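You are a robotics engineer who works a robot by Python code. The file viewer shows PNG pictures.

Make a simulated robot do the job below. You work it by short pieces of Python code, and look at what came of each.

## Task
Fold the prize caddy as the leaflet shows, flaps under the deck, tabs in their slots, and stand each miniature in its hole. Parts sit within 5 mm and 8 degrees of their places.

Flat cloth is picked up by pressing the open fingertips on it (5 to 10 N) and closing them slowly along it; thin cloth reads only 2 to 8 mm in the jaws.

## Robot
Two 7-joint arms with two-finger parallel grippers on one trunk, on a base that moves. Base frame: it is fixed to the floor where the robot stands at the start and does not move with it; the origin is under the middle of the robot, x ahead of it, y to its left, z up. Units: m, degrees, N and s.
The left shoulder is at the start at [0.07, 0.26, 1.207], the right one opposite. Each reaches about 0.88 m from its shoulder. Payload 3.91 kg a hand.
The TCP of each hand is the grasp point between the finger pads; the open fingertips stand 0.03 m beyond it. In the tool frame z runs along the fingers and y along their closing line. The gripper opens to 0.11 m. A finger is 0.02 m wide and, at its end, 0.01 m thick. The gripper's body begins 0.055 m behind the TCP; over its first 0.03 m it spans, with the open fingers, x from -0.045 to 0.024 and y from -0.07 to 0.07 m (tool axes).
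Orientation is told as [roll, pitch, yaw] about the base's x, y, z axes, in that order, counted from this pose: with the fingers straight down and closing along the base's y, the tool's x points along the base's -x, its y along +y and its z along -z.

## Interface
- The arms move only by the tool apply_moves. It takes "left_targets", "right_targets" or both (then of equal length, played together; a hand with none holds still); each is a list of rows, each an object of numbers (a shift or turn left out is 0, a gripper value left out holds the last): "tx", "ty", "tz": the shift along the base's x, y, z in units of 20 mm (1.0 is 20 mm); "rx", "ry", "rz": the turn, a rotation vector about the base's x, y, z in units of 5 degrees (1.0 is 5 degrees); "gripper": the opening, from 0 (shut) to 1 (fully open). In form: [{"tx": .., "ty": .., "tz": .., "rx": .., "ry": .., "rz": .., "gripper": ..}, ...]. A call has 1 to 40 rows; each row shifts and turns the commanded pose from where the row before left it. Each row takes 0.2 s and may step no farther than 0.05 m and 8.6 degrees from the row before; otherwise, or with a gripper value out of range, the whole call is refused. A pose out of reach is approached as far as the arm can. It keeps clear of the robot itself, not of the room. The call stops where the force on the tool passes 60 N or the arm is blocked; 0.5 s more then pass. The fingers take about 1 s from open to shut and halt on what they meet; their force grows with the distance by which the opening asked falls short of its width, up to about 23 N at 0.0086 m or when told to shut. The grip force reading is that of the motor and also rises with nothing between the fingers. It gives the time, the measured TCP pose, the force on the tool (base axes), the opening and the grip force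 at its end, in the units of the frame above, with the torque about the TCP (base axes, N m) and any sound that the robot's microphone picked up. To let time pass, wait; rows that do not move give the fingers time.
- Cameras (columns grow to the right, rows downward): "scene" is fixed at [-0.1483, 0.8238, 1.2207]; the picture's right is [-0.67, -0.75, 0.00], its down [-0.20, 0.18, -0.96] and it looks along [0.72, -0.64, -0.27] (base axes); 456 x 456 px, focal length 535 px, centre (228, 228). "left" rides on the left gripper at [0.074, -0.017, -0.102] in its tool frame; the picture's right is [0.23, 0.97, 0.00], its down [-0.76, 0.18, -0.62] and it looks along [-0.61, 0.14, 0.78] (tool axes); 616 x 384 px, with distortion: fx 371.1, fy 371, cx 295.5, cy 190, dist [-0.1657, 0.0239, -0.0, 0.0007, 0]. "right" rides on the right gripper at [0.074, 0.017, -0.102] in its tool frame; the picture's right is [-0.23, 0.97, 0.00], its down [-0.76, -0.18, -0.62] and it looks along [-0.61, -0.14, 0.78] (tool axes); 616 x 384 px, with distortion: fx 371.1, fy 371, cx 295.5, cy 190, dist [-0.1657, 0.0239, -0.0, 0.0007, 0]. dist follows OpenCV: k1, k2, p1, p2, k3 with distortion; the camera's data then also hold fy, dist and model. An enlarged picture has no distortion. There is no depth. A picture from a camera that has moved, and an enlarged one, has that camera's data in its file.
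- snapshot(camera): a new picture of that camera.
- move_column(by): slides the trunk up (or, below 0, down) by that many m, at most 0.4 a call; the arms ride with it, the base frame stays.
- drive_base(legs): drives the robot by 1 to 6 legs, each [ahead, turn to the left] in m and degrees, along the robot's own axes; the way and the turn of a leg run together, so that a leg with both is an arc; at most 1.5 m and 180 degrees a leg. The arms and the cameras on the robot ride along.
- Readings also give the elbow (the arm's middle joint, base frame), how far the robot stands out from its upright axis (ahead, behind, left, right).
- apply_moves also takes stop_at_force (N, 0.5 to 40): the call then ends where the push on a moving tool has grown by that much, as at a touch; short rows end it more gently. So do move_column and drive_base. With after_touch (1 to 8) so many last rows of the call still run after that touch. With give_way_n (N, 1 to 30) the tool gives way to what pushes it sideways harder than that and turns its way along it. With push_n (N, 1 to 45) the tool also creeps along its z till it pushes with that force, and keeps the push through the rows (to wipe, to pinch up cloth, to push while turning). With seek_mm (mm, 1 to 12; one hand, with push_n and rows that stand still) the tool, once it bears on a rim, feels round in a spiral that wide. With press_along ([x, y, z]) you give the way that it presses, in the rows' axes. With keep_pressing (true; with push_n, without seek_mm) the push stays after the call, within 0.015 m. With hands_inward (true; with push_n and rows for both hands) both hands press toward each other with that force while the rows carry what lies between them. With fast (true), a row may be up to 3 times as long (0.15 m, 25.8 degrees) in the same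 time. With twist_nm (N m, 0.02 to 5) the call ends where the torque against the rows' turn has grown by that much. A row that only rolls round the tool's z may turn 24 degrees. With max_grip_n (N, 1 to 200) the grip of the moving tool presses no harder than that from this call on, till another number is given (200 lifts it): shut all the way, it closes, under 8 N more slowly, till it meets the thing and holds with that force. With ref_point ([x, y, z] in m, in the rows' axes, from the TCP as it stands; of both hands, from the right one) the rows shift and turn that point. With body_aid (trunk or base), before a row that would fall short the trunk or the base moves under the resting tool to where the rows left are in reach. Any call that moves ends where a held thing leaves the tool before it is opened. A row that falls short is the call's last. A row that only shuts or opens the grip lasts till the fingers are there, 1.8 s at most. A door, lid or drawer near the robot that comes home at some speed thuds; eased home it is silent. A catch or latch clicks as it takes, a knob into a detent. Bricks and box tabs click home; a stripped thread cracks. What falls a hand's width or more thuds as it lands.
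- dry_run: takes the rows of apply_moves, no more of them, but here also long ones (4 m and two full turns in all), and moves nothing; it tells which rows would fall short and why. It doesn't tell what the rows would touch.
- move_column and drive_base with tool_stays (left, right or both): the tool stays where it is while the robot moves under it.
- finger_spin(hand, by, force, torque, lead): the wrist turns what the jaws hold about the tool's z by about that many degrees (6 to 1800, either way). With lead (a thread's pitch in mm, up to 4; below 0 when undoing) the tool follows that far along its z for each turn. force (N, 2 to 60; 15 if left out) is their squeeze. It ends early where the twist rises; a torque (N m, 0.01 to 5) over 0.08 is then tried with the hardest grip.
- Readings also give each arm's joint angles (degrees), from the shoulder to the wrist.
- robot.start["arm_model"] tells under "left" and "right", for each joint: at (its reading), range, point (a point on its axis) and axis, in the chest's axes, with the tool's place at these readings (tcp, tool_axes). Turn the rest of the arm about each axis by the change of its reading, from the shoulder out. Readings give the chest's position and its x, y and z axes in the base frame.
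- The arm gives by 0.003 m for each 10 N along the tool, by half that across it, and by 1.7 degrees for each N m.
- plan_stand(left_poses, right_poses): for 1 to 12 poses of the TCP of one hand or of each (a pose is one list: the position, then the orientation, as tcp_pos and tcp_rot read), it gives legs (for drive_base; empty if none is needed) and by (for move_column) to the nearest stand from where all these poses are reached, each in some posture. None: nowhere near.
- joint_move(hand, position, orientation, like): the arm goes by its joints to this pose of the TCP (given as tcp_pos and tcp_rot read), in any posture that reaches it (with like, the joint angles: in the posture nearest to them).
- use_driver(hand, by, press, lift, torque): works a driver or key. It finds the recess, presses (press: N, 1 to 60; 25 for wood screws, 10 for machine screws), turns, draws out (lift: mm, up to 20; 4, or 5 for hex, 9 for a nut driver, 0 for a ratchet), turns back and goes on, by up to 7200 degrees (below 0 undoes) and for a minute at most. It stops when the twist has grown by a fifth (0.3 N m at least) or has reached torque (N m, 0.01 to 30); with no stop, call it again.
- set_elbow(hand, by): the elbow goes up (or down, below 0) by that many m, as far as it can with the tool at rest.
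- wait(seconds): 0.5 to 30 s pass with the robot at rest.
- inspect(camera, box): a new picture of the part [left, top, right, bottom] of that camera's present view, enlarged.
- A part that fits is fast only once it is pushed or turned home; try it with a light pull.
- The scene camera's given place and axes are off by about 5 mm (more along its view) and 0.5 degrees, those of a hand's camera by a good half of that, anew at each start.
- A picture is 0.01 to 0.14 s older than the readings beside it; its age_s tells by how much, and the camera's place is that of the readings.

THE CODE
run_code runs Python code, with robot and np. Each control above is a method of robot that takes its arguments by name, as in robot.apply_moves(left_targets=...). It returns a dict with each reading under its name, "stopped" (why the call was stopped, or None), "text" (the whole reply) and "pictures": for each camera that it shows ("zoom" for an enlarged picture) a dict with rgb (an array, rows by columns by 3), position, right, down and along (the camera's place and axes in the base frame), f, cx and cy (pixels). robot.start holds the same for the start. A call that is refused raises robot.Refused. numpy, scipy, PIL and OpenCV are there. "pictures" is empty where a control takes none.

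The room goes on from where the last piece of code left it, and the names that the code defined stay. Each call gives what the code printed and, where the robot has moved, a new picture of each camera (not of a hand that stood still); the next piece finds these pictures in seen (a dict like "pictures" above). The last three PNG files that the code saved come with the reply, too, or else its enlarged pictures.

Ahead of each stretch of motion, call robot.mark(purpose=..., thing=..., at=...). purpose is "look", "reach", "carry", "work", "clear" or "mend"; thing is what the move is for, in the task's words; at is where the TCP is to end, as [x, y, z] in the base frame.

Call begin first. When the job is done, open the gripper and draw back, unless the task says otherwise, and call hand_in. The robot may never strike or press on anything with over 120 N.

Request:
begin()

```text
The code runs in /workdir/runs/start0.
time: 0.0
left_tcp_pos: [0.5546, 0.2037, 1.1212]
left_tcp_rot: [0.0, 0.0, 0.0]
left_contact_force: [-0.6, -0.3, -0.1]
left_torque: [0.01, 0.04, 0.02]
left_opening: 0.11
left_grip_force: 0.0
left_joint angles: [121.5, 22.2, -109.6, 89.6, -83.6, 29.0, 153.9]
left_elbow: [0.3822, 0.3772, 1.3871]
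right_tcp_pos: [0.355, -0.5351, 1.1127]
right_tcp_rot: [0.0, 0.0, 0.0]
right_contact_force: [-0.2, 0.2, 0.0]
right_torque: [0.01, -0.01, 0.02]
right_opening: 0.1098
right_grip_force: 0.1
right_joint angles: [-3.7, 128.9, -2.8, 117.1, -64.0, 30.8, 124.6]
right_elbow: [0.1171, -0.5541, 1.441]
trunk travel left (down, up): [-0.717, 0.223]
robot x, y, heading: [0.0009, -0.0022, -0.1]
stands out: [0.606, 0.284, 0.453, 0.636]
chest position: [-0.0004, -0.0005, 1.2063]
chest axes: [[1.0, 0.0, -0.0002], [0.0, 1.0, 0.0001], [0.0002, -0.0001, 1.0]]
at 0 s; pictures: scene, right, left
```

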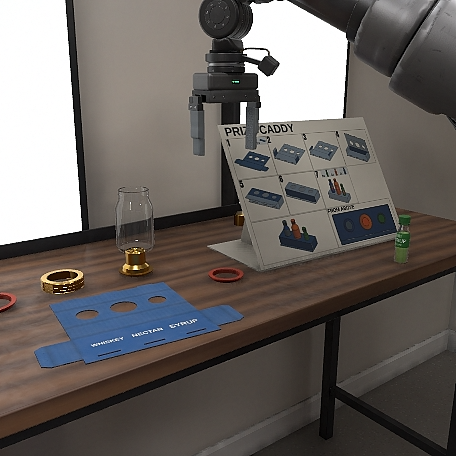

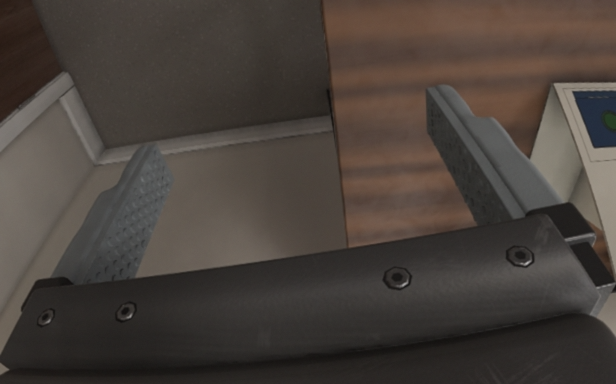

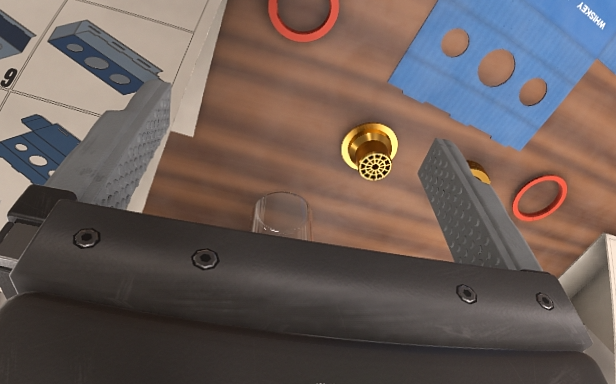

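```python
from PIL import Image
import cv2
def save(p,name,scale=1):
    im=Image.fromarray(p['rgb'] if isinstance(p,dict) else p)
    if scale!=1: im=im.resize((int(im.width*scale),int(im.height*scale)),Image.LANCZOS)
    im.save(name)
print(robot.start.keys())
r=robot.inspect(camera='scene',box=[210,110,410,280]); save(r['pictures']['zoom'],'a.png'); print({k:(v if k!='rgb' else v.shape) for k,v in r['pictures']['zoom'].items()})
r=robot.inspect(camera='scene',box=[20,250,260,390]); save(r['pictures']['zoom'],'b.png')
print(r['text'])
print(robot.start['arm_model'])
```

```text
dict_keys(['stopped', 'text', 'time', 'left_tcp_pos', 'left_tcp_rot', 'left_contact_force', 'left_torque', 'left_opening', 'left_grip_force', 'left_joint angles', 'left_elbow', 'right_tcp_pos', 'right_tcp_rot', 'right_contact_force', 'right_torque', 'right_opening', 'right_grip_force', 'right_joint angles', 'right_elbow', 'trunk travel left (down, up)', 'robot x, y, heading', 'stands out', 'chest position', 'chest axes', 'pictures', 'arm_model'])
{'position': array([-0.1483,  0.8238,  1.2207]), 'right': array([-0.6651, -0.7468,  0.    ]), 'down': array([-0.2044,  0.182 , -0.9618]), 'along': array([ 0.7182, -0.6397, -0.2737]), 'f': 1219.1, 'cx': 41.0, 'cy': 303.2, 'age_s': 0.028, 'rgb': (456, 456, 3)}
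1.90 times; it has an f, cx and cy of its own
{'left': {'at': [121.52, 22.22, -109.63, 89.59, -83.65, 28.99, 153.92], 'range': [[-66.0, 170.0], [-23.0, 147.0], [-147.0, 147.0], [2.0, 144.0], [-84.0, 84.0], [-115.0, 115.0], [-172.0, 172.0]], 'point': [[0.0698, 0.188, 0.0001], [0.0698, 0.2603, 0.0], [0.1594, 0.3033, 0.055], [0.3833, 0.3764, 0.1801], [0.5202, 0.1866, 0.1727], [0.5539, 0.2031, 0.1049], [0.554, 0.2031, 0.0499]], 'axis': [[0.0, -1.0, 0.0001], [-0.5229, 0.0001, 0.8524], [-0.7891, -0.3783, -0.484], [0.3842, 0.3109, -0.8693], [-0.7856, -0.3845, -0.4847], [-0.4395, 0.8982, -0.0003], [-0.0002, 0.0002, 1.0]], 'slides': [False, False, False, False, False, False, False], 'tcp': [0.554, 0.2031, -0.0851], 'tool_axes': [[-1.0, 0.0001, -0.0002], [0.0001, 1.0, -0.0002], [0.0002, -0.0002, -1.0]]}, 'right': {'at': [-3.69, 128.92, -2.83, 117.05, -64.0, 30.78, 124.65], 'range': [[-66.0, 170.0], [-23.0, 147.0], [-147.0, 147.0], [2.0, 144.0], [-84.0, 84.0], [-115.0, 115.0], [-172.0, 172.0]], 'point': [[0.0698, -0.1876, 0.0001], [0.0698, -0.26, 0.0001], [0.0744, -0.3483, 0.0713], [0.1159, -0.5553, 0.2342], [0.3323, -0.5015, 0.1627], [0.3548, -0.5342, 0.0961], [0.3549, -0.5342, 0.0411]], 'axis': [[0.0, -1.0, 0.0001], [-0.9979, 0.0, 0.0642], [0.0403, -0.7779, 0.6271], [0.0992, 0.6276, 0.7722], [0.4881, -0.7069, 0.5119], [0.8228, 0.5683, 0.0002], [0.0003, -0.0001, -1.0]], 'slides': [False, False, False, False, False, False, False], 'tcp': [0.3549, -0.5342, -0.0939], 'tool_axes': [[-1.0, 0.0003, -0.0003], [0.0003, 1.0, -0.0001], [0.0003, -0.0001, -1.0]]}}
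at 0 s; pictures: a.png, b.png
```

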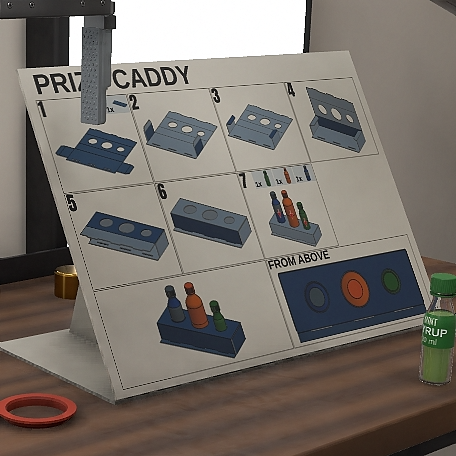

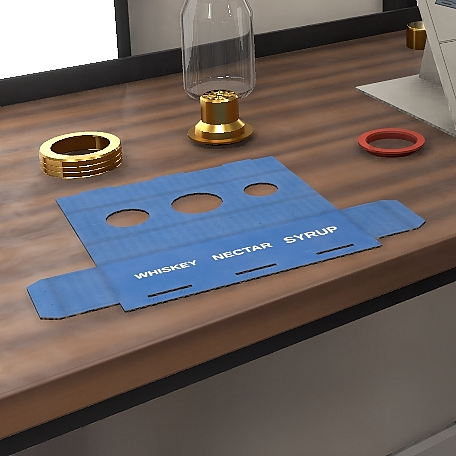

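```python
def zoom(cam,box,name,scale=2):
    r=robot.inspect(camera=cam,box=box); p=r['pictures']['zoom']; save(p,name,scale); return p
zoom('scene',[225,130,301,206],'a.png')
zoom('scene',[298,120,374,196],'b.png')
zoom('scene',[240,160,324,244],'c.png')
```

```text
at 0 s; pictures: a.png, b.png, c.png
```

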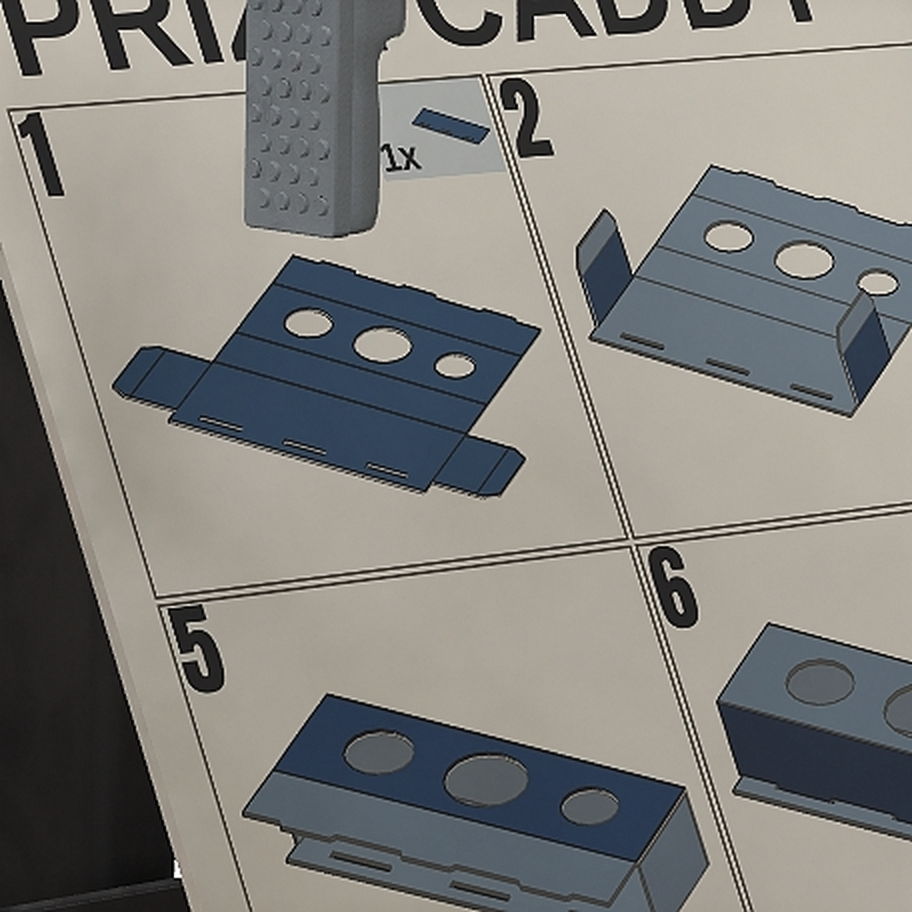

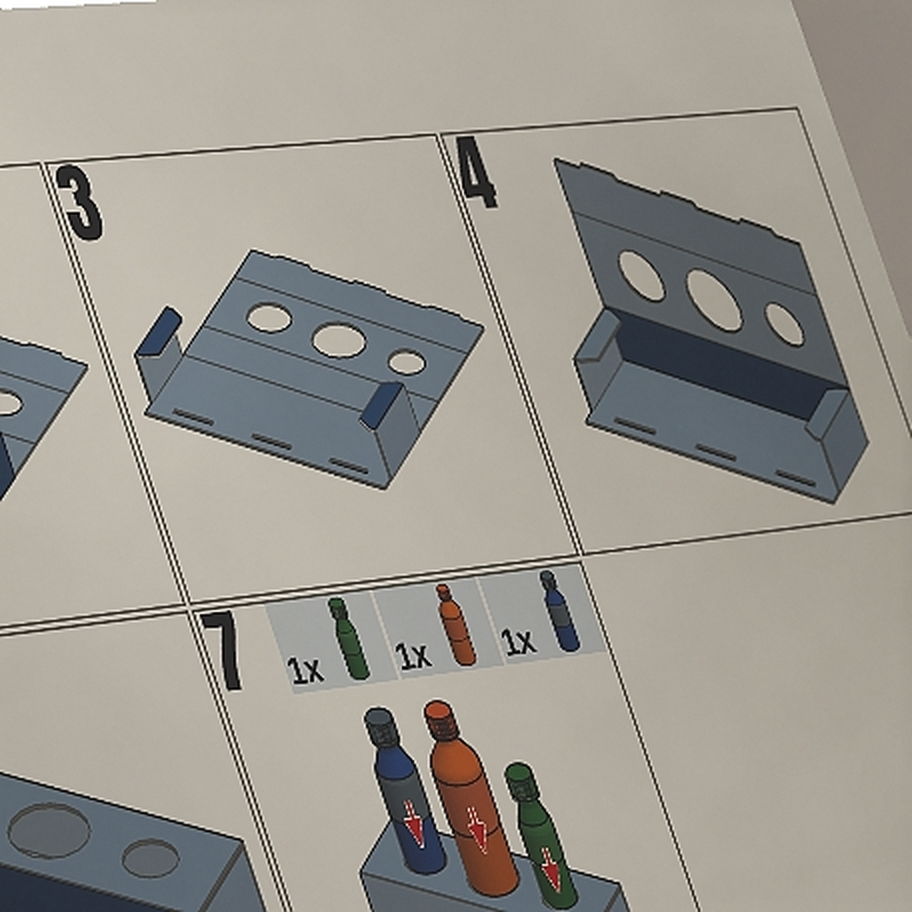

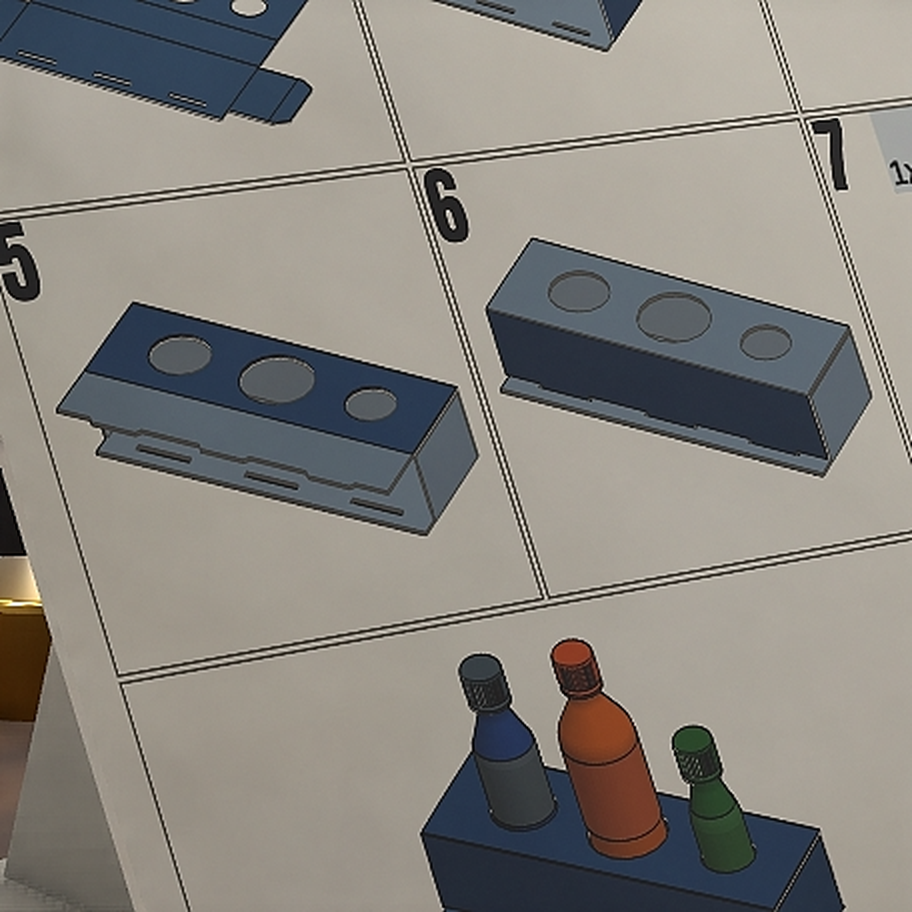

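```python
zoom('scene',[320,190,420,290],'a.png')
p=robot.snapshot(camera='left')['pictures']['left']; save(p,'b.png',2); print({k:(v if k!='rgb' else v.shape) for k,v in p.items()})
p=robot.snapshot(camera='scene')['pictures']['scene']; save(p,'c.png',2.5)
```

```text
{'position': array([0.4813, 0.1848, 1.2229]), 'right': array([-0.2277,  0.9738, -0.0024]), 'down': array([0.7611, 0.1795, 0.6233]), 'along': array([ 0.6074,  0.1401, -0.7819]), 'f': 371.1, 'cx': 295.5, 'cy': 190.0, 'fy': 371.0, 'dist': array([-0.1657,  0.0239, -0.    ,  0.0007,  0.    ]), 'model': 'radial', 'age_s': 0.026, 'rgb': (384, 616, 3)}
at 0 s; pictures: a.png, b.png, c.png
```

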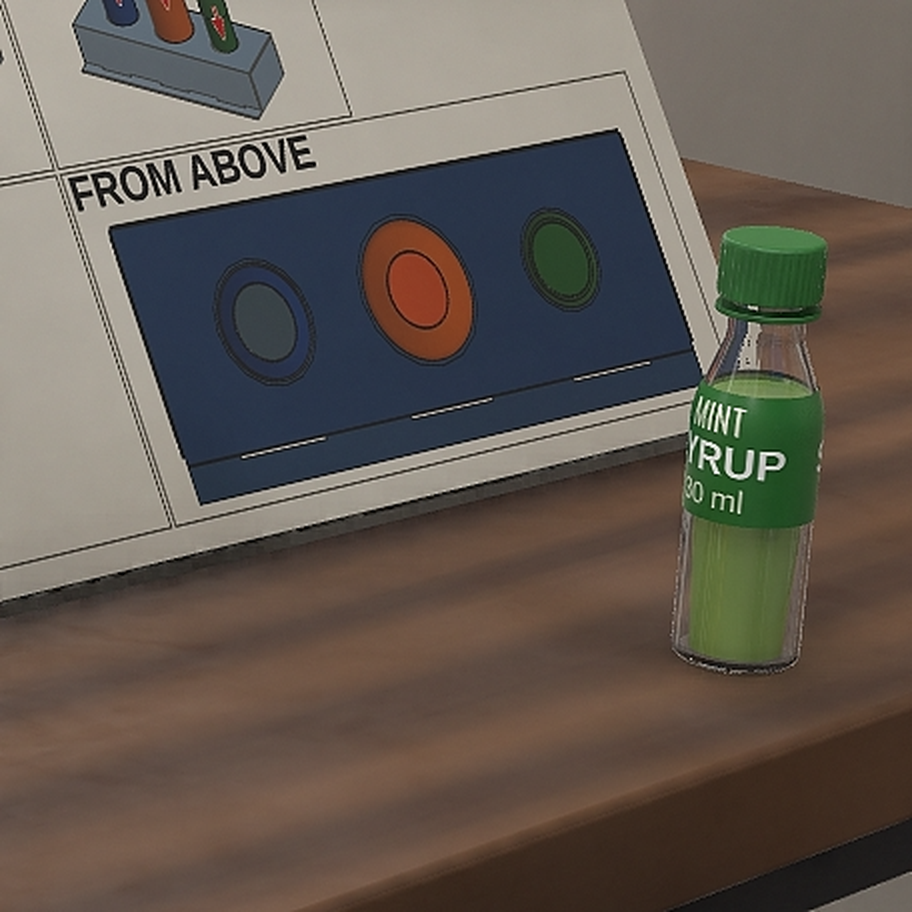

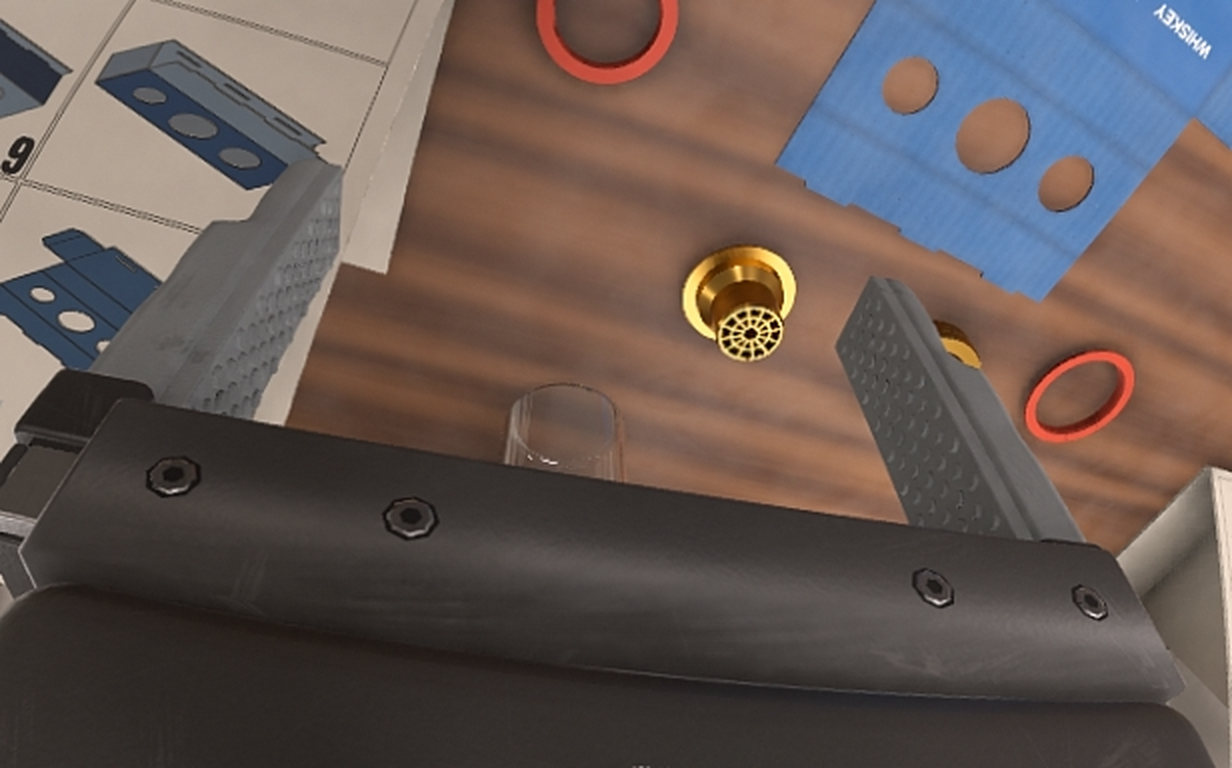

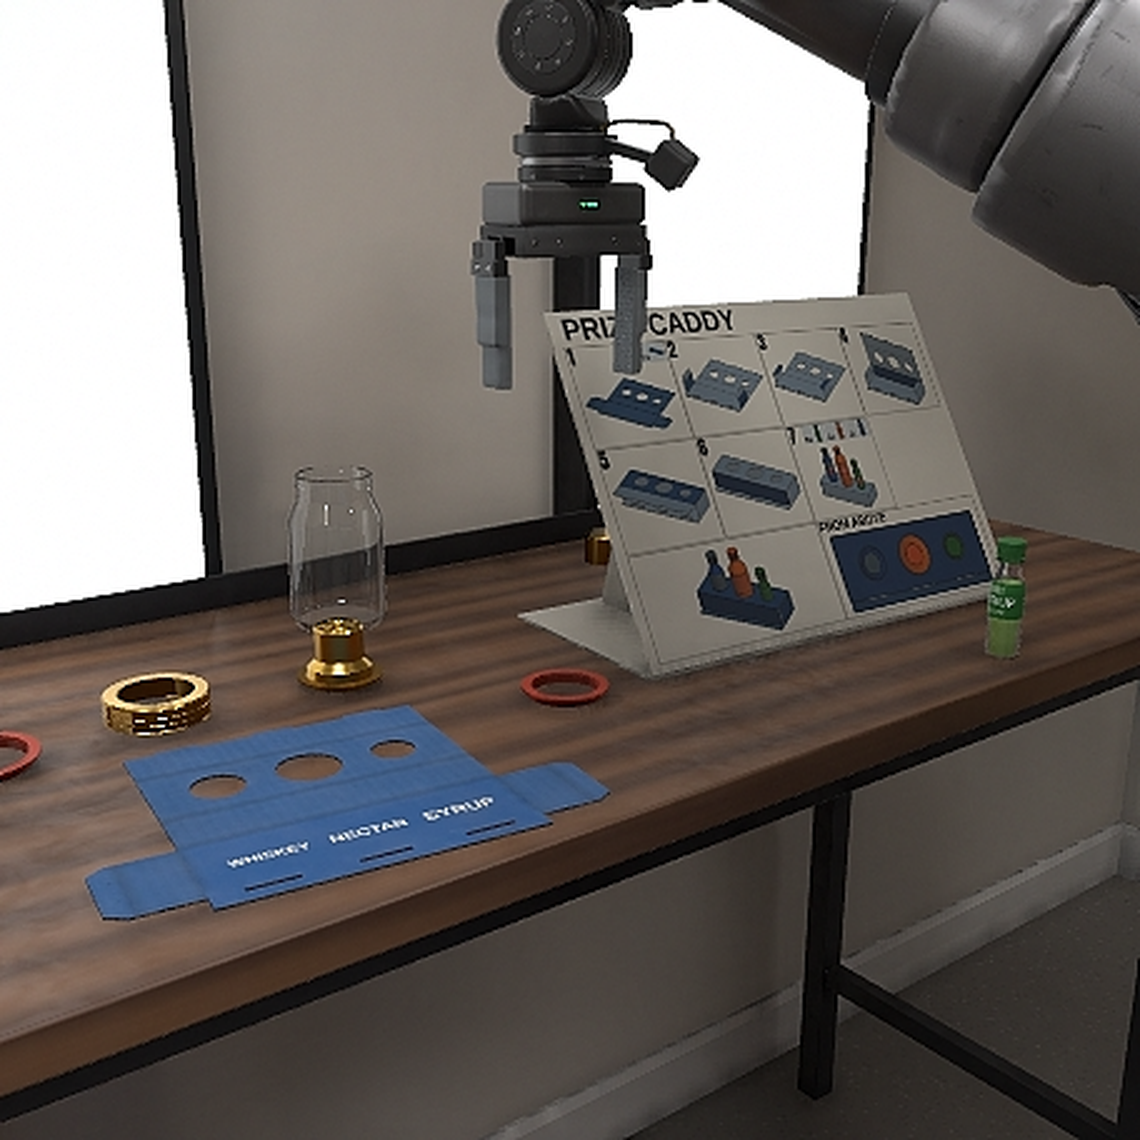

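```python
from scipy.spatial.transform import Rotation as Rot
np.set_printoptions(precision=4,suppress=True,linewidth=150)
def ray(p,u,v):
    if 'dist' in p and p['dist'] is not None:
        K=np.array([[p['f'],0,p['cx']],[0,p.get('fy',p['f']),p['cy']],[0,0,1]])
        x,y=cv2.undistortPointsIter(np.array([[[u,v]]],float),K,np.array(p['dist']),None,None,(3,100,1e-9))[0,0]
    else:
        x=(u-p['cx'])/p['f']; y=(v-p['cy'])/p.get('fy',p['f'])
    d=np.array(p['right'])*x+np.array(p['down'])*y+np.array(p['along'])
    return np.array(p['position']),d/np.linalg.norm(d)
def onz(p,u,v,z):
    o,d=ray(p,u,v); return o+d*(z-o[2])/d[2]
def tri(*rays):
    A=np.zeros((3,3));b=np.zeros(3)
    for o,d in rays:
        M=np.eye(3)-np.outer(d,d);A+=M;b+=M@o
    x=np.linalg.solve(A,b)
    return x,[float(np.linalg.norm(np.cross(x-o,d))) for o,d in rays]
def proj(p,X):
    X=np.atleast_2d(X)-np.array(p['position'])
    z=X@np.array(p['along']);x=X@np.array(p['right'])/z;y=X@np.array(p['down'])/z
    if 'dist' in p and p['dist'] is not None:
        k1,k2,p1,p2,k3=p['dist'];r2=x*x+y*y;s=1+k1*r2+k2*r2**2+k3*r2**3
        x,y=x*s+2*p1*x*y+p2*(r2+2*x*x),y*s+p1*(r2+2*y*y)+2*p2*x*y
    return np.c_[p['f']*x+p['cx'],p.get('fy',p['f'])*y+p['cy']]
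S0=robot.snapshot(camera='scene')['pictures']['scene']; L0=robot.snapshot(camera='left')['pictures']['left']; R0=robot.snapshot(camera='right')['pictures']['right']
pairs={'h_small':((393,748),(910,85)),'h_mid':((308,767),(993,135)),'h_l':((217,786),(1066,184)),'ring':((565,685),(607,12)),'burner':((338,626),(750,333)),'cornerR':((411,706),(777,162)),'cornerL':((123,761),(1041,302))}
for k,(a,b) in pairs.items():
    print(k,tri(ray(S0,a[0]/2.5,a[1]/2.5),ray(L0,b[0]/2,b[1]/2)))
sa=zoom('scene',[25,290,125,390],'a.png')
sb=zoom('scene',[150,265,250,365],'b.png')
la=zoom('left',[380,0,616,160],'c.png')
```

```text
h_small (array([0.5452, 0.362 , 0.8617]), [0.0017935726241543432, 0.001793572624154438])
h_mid (array([0.5568, 0.4194, 0.8606]), [0.0026488656912427013, 0.0026488656912427])
h_l (array([0.569 , 0.4772, 0.8606]), [0.0028536281923852353, 0.002853628192384892])
ring (array([0.5486, 0.2073, 0.8671]), [0.0005116299290483126, 0.0005116299290484244])
burner (array([0.6805, 0.3176, 0.904 ]), [0.001622595386083418, 0.0016225953860834466])
cornerR (array([0.6004, 0.3101, 0.8622]), [0.0003915792814902154, 0.00039157928149018823])
cornerL (array([0.6418, 0.5062, 0.8617]), [0.0028407334299425297, 0.0028407334299425054])
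at 0 s; pictures: a.png, b.png, c.png
```

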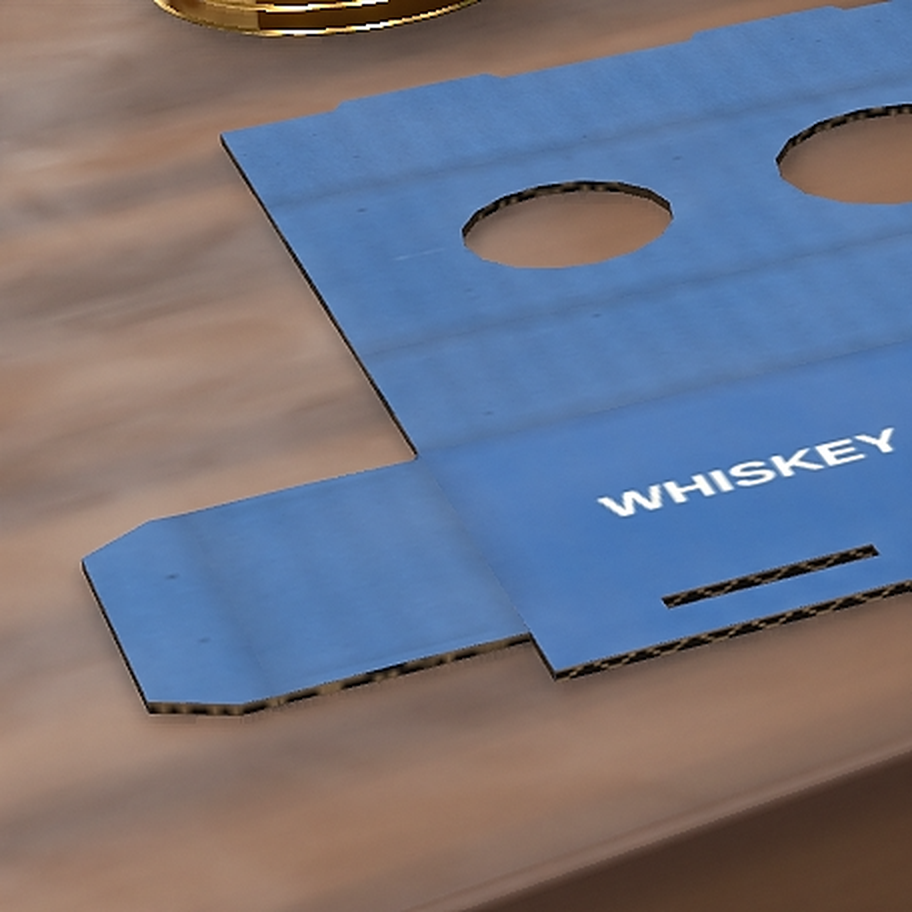

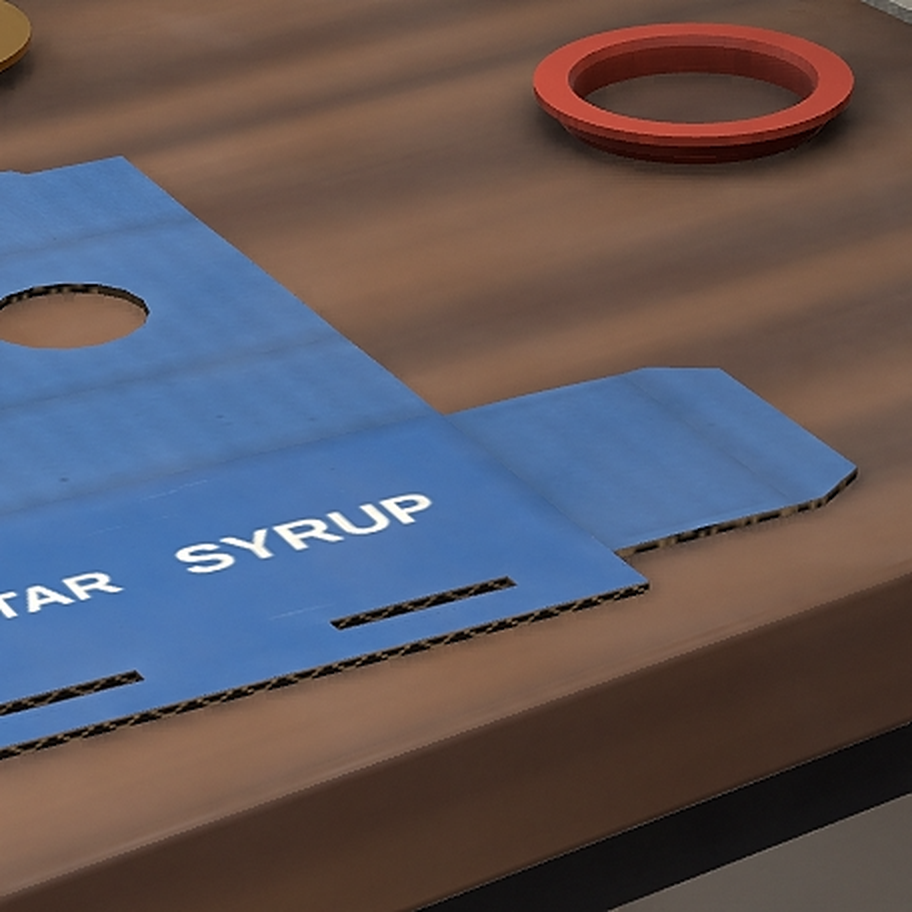

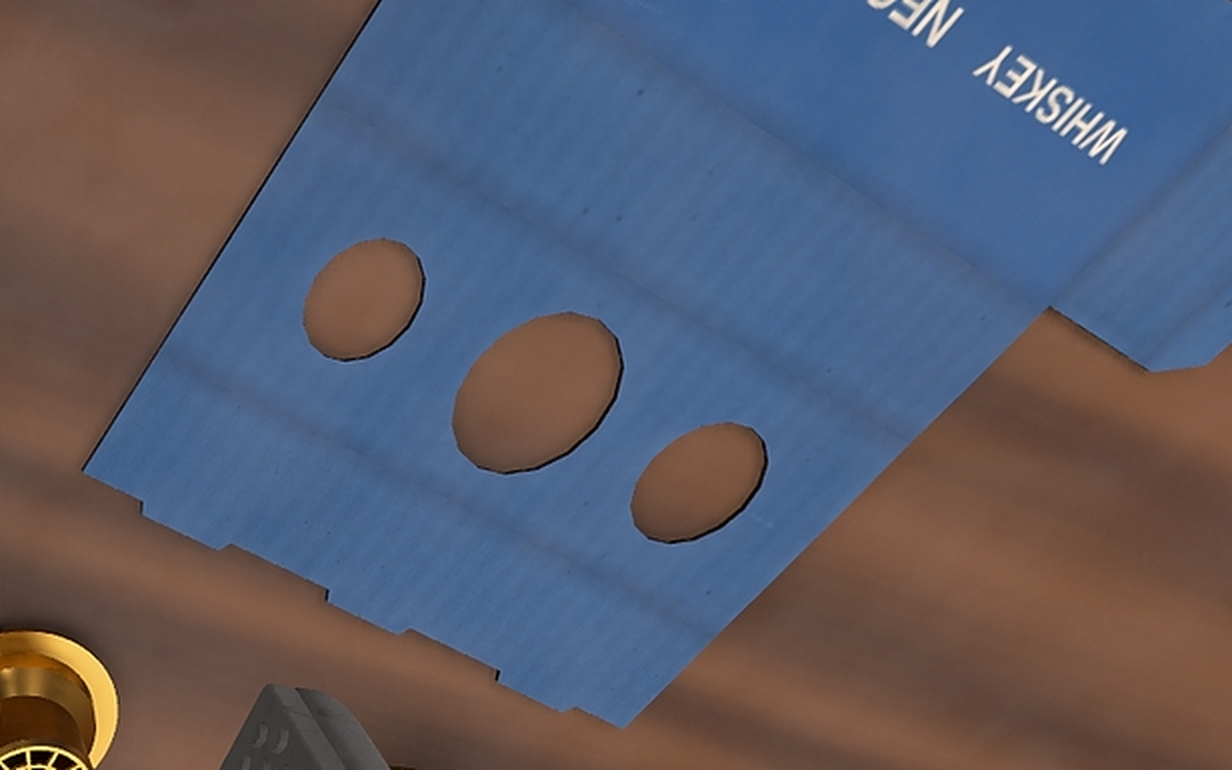

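```python
zc=0.861
def P(p,u,v,z=zc,s=2): return onz(p,u/s,v/s,z)
A={'farL':(221,135),'c3L':(271,207),'c2L':(362,358),'c1L':(416,457),'wallL_back':(155,520),'tipL_back':(83,561),'tipL_front':(149,702),'wallL_front':(243,705),'hingeL_front':(528,632),'frontL':(557,670),'slotL_a':(663,598),'slotL_b':(873,544),'slotL_c':(879,554),'slotL_d':(669,609),'creaseLf':(280,690),'creaseLb':(180,520)}
B={'farR':(122,156),'c3R':(190,212),'c2R':(342,335),'c1R':(443,415),'wallR_back':(646,368),'tipR_back':(720,369),'tipR_front':(857,466),'wallR_front':(823,498),'hingeR_front':(615,551),'frontR':(649,582),'slotR_a':(331,620),'slotR_b':(506,577),'slotR_c':(517,586),'slotR_d':(339,630),'creaseRf':(790,500),'creaseRb':(618,378)}
pts={}
for k,v in A.items(): pts[k]=P(sa,*v)
for k,v in B.items(): pts[k]=P(sb,*v)
ev=pts['frontL']-pts['frontR']; print('len',np.linalg.norm(ev)); ev/=np.linalg.norm(ev); eu=np.array([ev[1],-ev[0],0]); O=(pts['c1L']+pts['c1R'])/2
print('O',O,'yaw',np.degrees(np.arctan2(eu[1],eu[0])))
for k,v in pts.items(): print(k,v,np.round([(v-O)@eu*1000,(v-O)@ev*1000],1))
print()
C={'farR':(83,470),'farL':(624,728),'c1L':(1050,307),'c2L':(908,445),'c3L':(712,640),'c3R':(160,355),'c2R':(312,112),'t1a':(143,503),'t1b':(143,516),'t1c':(220,550),'t1d':(232,545),'t2a':(328,590),'t2b':(328,602),'t2c':(398,634),'t3a':(499,671),'t3b':(498,681),'t3c':(563,712),'hs':(364,300),'hm':(538,393),'hl':(699,483),'wallL_back':(1150,372)}
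for k,v in C.items():
    q=P(la,*v); print(k,q,np.round([(q-O)@eu*1000,(q-O)@ev*1000],1))
for k,v in {'edge1':(0,1035),'edge2':(600,825),'edge3':(1140,640),'bottle':(1002,652),'ringgold':(156,718),'burner':(340,680),'glass':(338,622),'leafL':(650,678),'leafR':(1000,600),'leafbackL':(519,615),'back1':(0,648),'back2':(590,540)}.items(): print(k,P(S0,*v,z=0.859,s=2.5))
for k,v in {'ring2':(1080,397),'box':(1210,470),'box2':(1120,555),'glass':(562,425)}.items(): print(k,P(L0,*v,z=0.859))
```

```text
len 0.20058172797730867
O [0.4895 0.4363 0.861 ] yaw -12.111140413435397
farL [0.6475 0.506  0.861 ] [139.9 101.3]
c3L [0.6127 0.5124 0.861 ] [104.5 100.3]
c2L [0.5482 0.5262 0.861 ] [ 38.6 100.2]
c1L [0.5109 0.535  0.861 ] [  0.2 101. ]
wallL_back [0.5184 0.5735 0.861 ] [ -0.5 140.2]
tipL_back [0.5134 0.5867 0.861 ] [ -8.2 152.1]
tipL_front [0.468 0.596 0.861] [-54.5 151.6]
wallL_front [0.4584 0.5864 0.861 ] [-61.8 140.3]
hingeL_front [0.4503 0.547  0.861 ] [-61.5 100. ]
frontL [0.4378 0.5489 0.861 ] [-74.2  99.3]
slotL_a [0.4461 0.5276 0.861 ] [-61.5  80.2]
slotL_b [0.4397 0.4963 0.861 ] [-61.2  48.2]
slotL_c [0.4365 0.4972 0.861 ] [-64.6  48.4]
slotL_d [0.4427 0.5286 0.861 ] [-65.1  80.4]
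creaseLf [0.4588 0.5808 0.861 ] [-60.3 134.9]
creaseLb [0.5159 0.5707 0.861 ] [ -2.4 137. ]
farR [0.6059 0.309  0.861 ] [ 140.5 -100.1]
c3R [0.5731 0.316  0.861 ] [ 107. -100.]
c2R [0.5071 0.3298 0.861 ] [  39.6 -100.4]
c1R [0.468  0.3376 0.861 ] [  -0.2 -101. ]
wallR_back [0.4595 0.2981 0.861 ] [  -0.3 -141.4]
tipR_back [0.4504 0.2885 0.861 ] [  -7.2 -152.7]
tipR_front [0.4049 0.2978 0.861 ] [ -53.6 -153.2]
wallR_front [0.3997 0.3106 0.861 ] [ -61.4 -141.8]
hingeR_front [0.4079 0.3496 0.861 ] [ -61.6 -101.8]
frontR [0.3957 0.3528 0.861 ] [ -74.2 -101.3]
slotR_a [0.4194 0.3994 0.861 ] [-60.8 -50.8]
slotR_b [0.4125 0.369  0.861 ] [-61.1 -82. ]
slotR_c [0.4088 0.3697 0.861 ] [-64.9 -82. ]
slotR_d [0.4158 0.4006 0.861 ] [-64.5 -50.4]
creaseRf [0.4028 0.3152 0.861 ] [ -59.3 -136.5]
creaseRb [0.4595 0.3046 0.861 ] [  -1.6 -135. ]

farR [0.6015 0.3096 0.861 ] [ 136.2 -100.4]
farL [0.6404 0.5029 0.861 ] [133.6  96.8]
c1L [0.5063 0.5299 0.861 ] [-3.2 95.1]
c2L [0.5447 0.5216 0.861 ] [36.1 95. ]
c3L [0.6077 0.5092 0.861 ] [100.3  96.1]
c3R [0.5684 0.3172 0.861 ] [102.2 -99.9]
c2R [0.509  0.3285 0.861 ] [  41.7 -101.3]
t1a [0.6066 0.3292 0.861 ] [137.  -80.1]
t1b [0.6101 0.3308 0.861 ] [140.1 -77.9]
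t1c [0.6145 0.356  0.861 ] [139.1 -52.3]
t1d [0.6124 0.3586 0.861 ] [136.5 -50.2]
t2a [0.6188 0.3916 0.861 ] [135.9 -16.6]
t2b [0.6223 0.3934 0.861 ] [138.9 -14.1]
t2c [0.627  0.4184 0.861 ] [138.2  11.4]
t3a [0.6313 0.4542 0.861 ] [134.9  47.3]
t3b [0.6344 0.4558 0.861 ] [137.6  49.5]
t3c [0.6396 0.4812 0.861 ] [137.3  75.4]
hs [0.5441 0.3614 0.861 ] [ 69.2 -61.8]
hm [0.5549 0.4173 0.861 ] [67.9 -4.8]
hl [0.5666 0.4742 0.861 ] [67.5 53.2]
wallL_back [0.514  0.5681 0.861 ] [ -3.7 134. ]
edge1 [0.4051 0.6704 0.859 ]
edge2 [0.3773 0.3319 0.859 ]
edge3 [ 0.3248 -0.235   0.859 ]
bottle [ 0.3852 -0.1219  0.859 ]
ringgold [0.7094 0.4544 0.859 ]
burner [0.688  0.3151 0.859 ]
glass [0.8116 0.239  0.859 ]
leafL [0.533  0.1345 0.859 ]
leafR [ 0.4637 -0.249   0.859 ]
leafbackL [0.7223 0.1088 0.859 ]
back1 [0.9373 0.4831 0.859 ]
back2 [ 0.8744 -0.1158  0.859 ]
ring2 [0.701  0.5825 0.859 ]
box [0.7397 0.7604 0.859 ]
box2 [0.8492 0.7487 0.859 ]
glass [0.8054 0.24   0.859 ]
at 0 s; pictures: none, as the robot has not moved
```

```python
zoom('scene',[183,90,263,170],'a.png')
zoom('left',[390,120,510,195],'b.png')
zoom('left',[90,65,210,140],'c.png')
```

```text
at 0 s; pictures: a.png, b.png, c.png
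```

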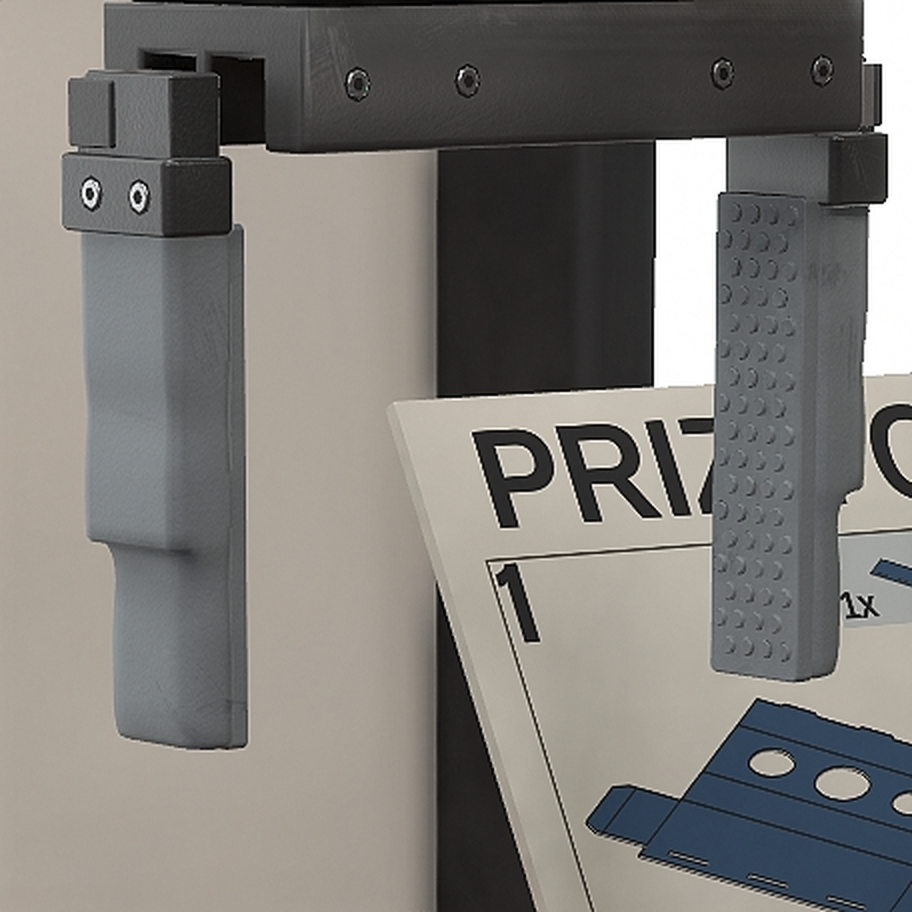

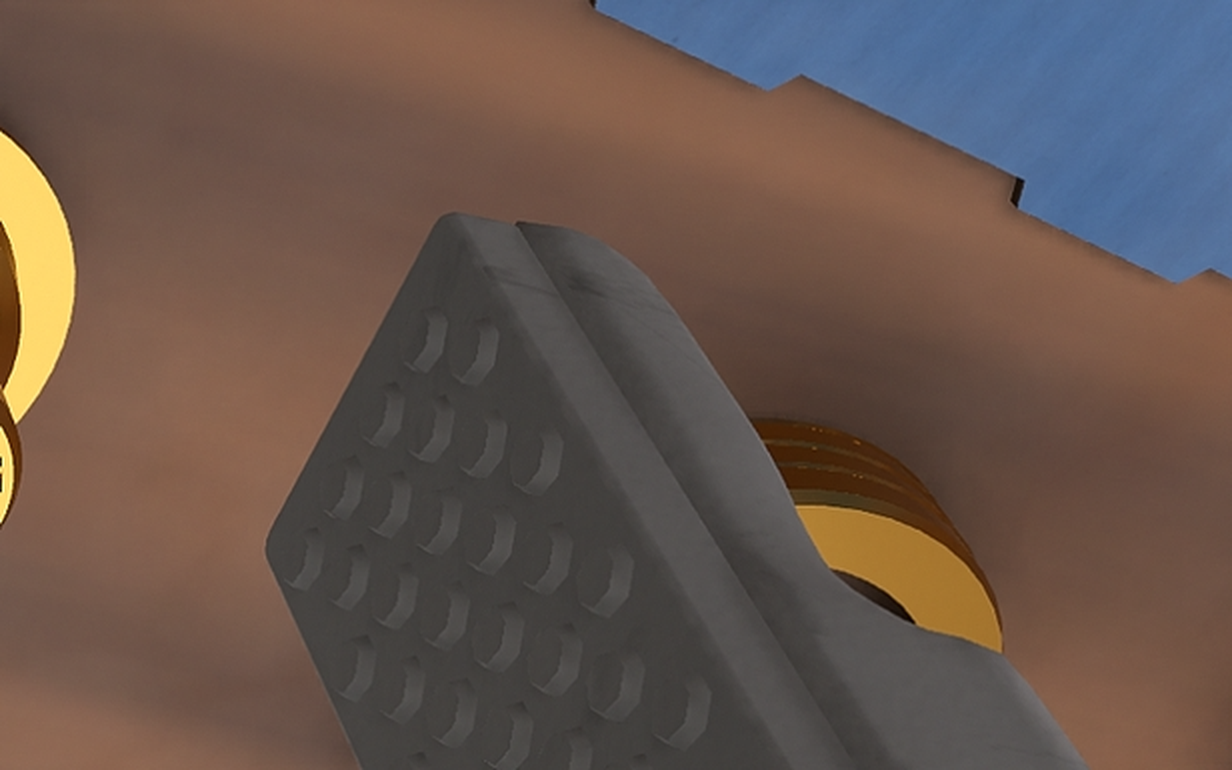

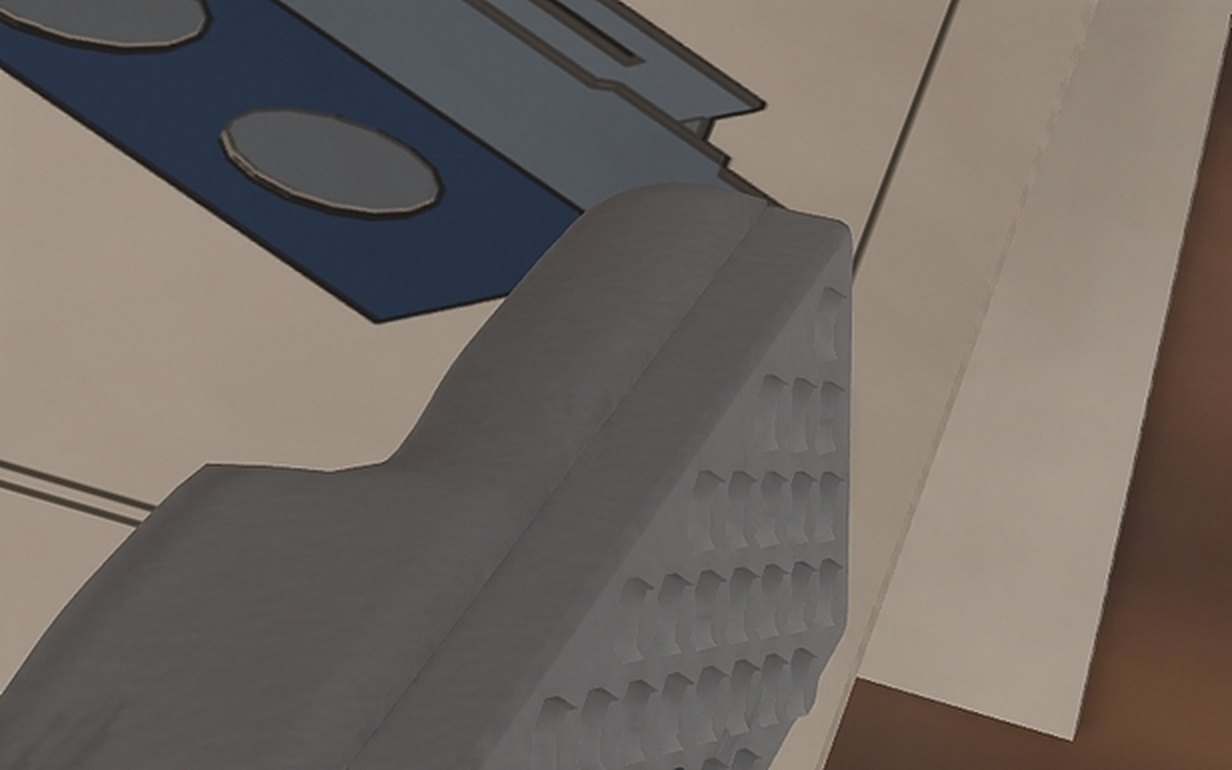

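```python
z1=zoom('scene',[28,325,88,385],'a.png')
z2=zoom('scene',[190,285,250,345],'b.png')
zoom('left',[480,170,616,300],'c.png')
```

```text
at 0 s; pictures: a.png, b.png, c.png
```

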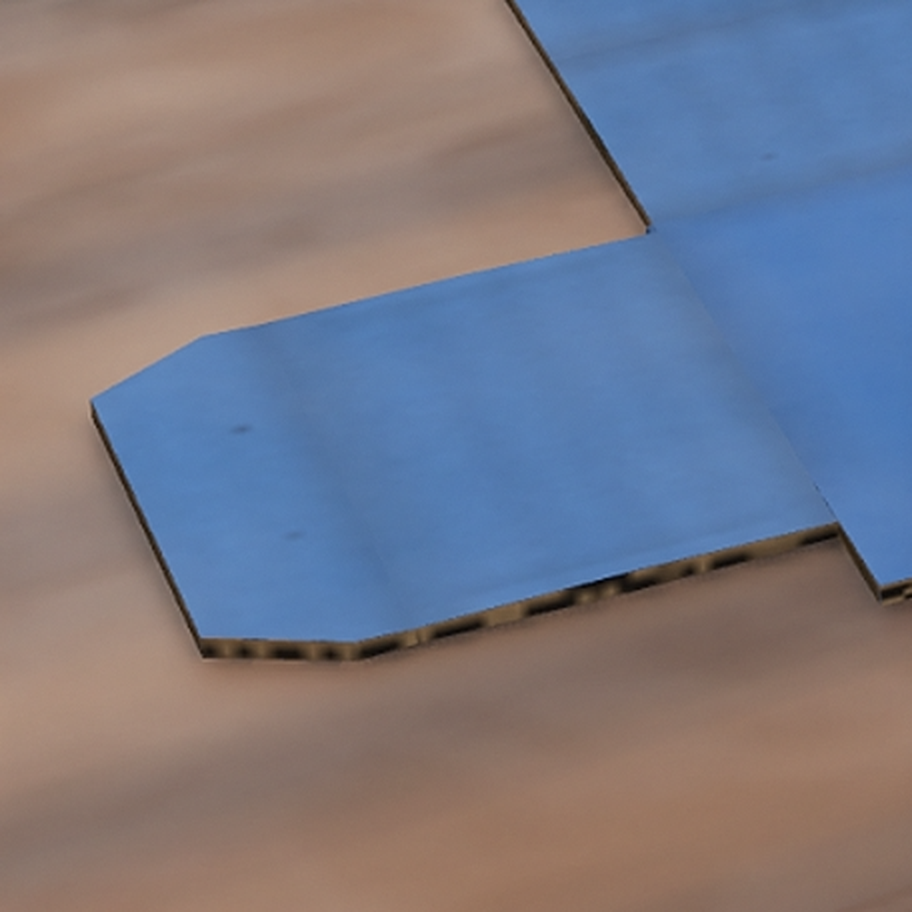

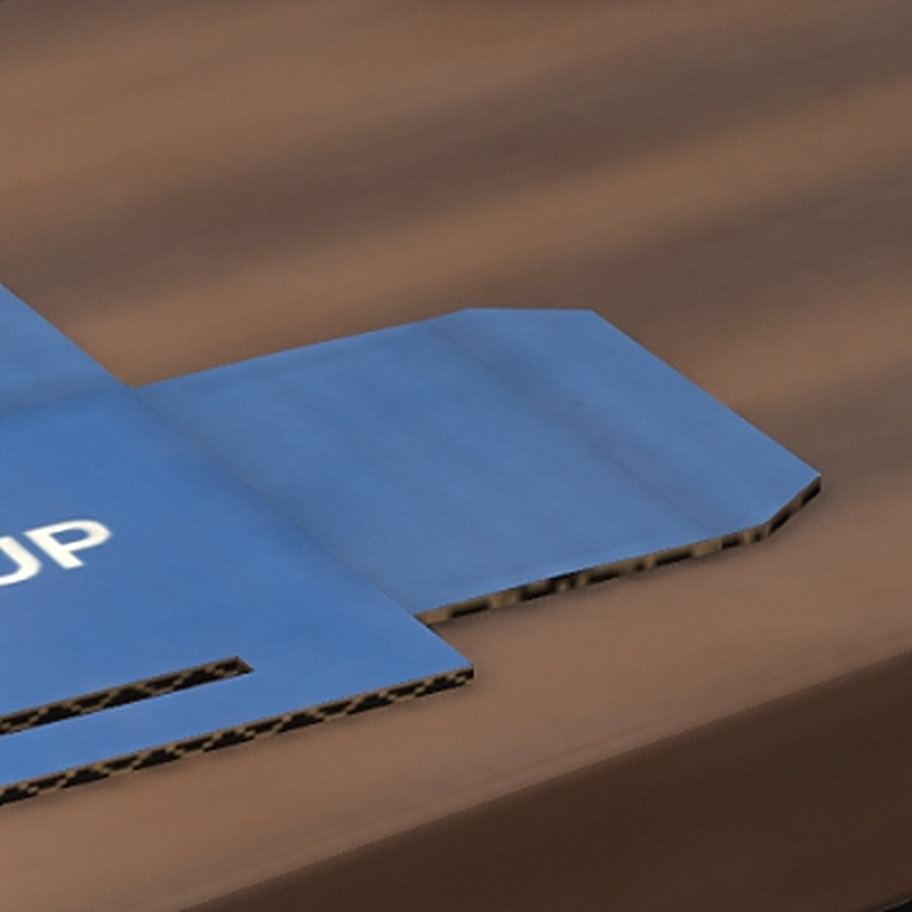

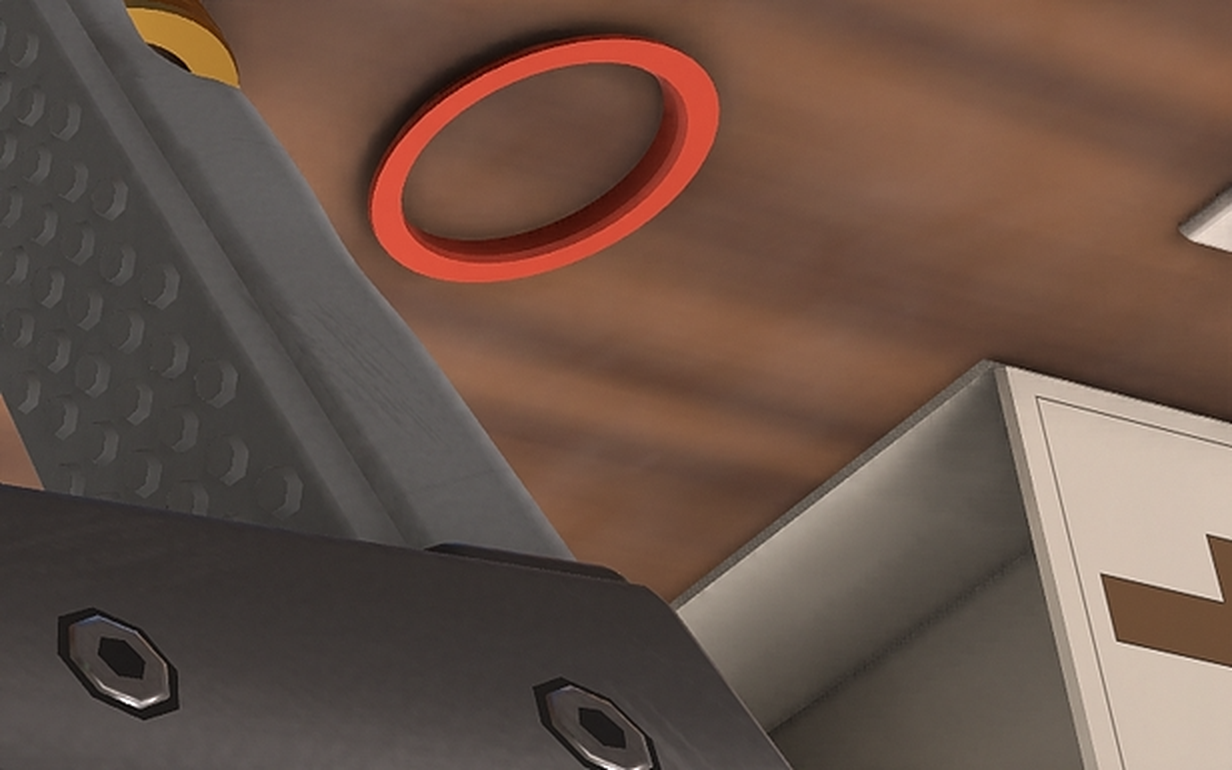

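```python
z3=zoom('scene',[205,185,275,255],'a.png')
z4=zoom('right',[480,150,616,330],'b.png')
z5=zoom('right',[300,0,616,260],'c.png')
print(onz(S0,239,225,0.859))
for uv in [(325,0),(345,245),(616,0),(552,84),(600,250)]: print(uv,onz(R0,*uv,0.859))
for uv in [(616,0),(616,200),(300,0),(200,215),(400,250)]: print(uv,onz(L0,*uv,0.859))
```

```text
[ 0.803  -0.0607  0.859 ]
(325, 0) [ 0.3494 -0.5072  0.859 ]
(345, 245) [ 0.6679 -0.5374  0.859 ]
(616, 0) [ 0.3901 -0.2102  0.859 ]
(552, 84) [ 0.4761 -0.2771  0.859 ]
(600, 250) [ 0.7944 -0.1204  0.859 ]
(616, 0) [0.4428 0.5154 0.859 ]
(616, 200) [0.6728 0.7201 0.859 ]
(300, 0) [0.5452 0.203  0.859 ]
(200, 215) [0.8353 0.1348 0.859 ]
(400, 250) [0.8385 0.4249 0.859 ]
at 0 s; pictures: a.png, b.png, c.png
```

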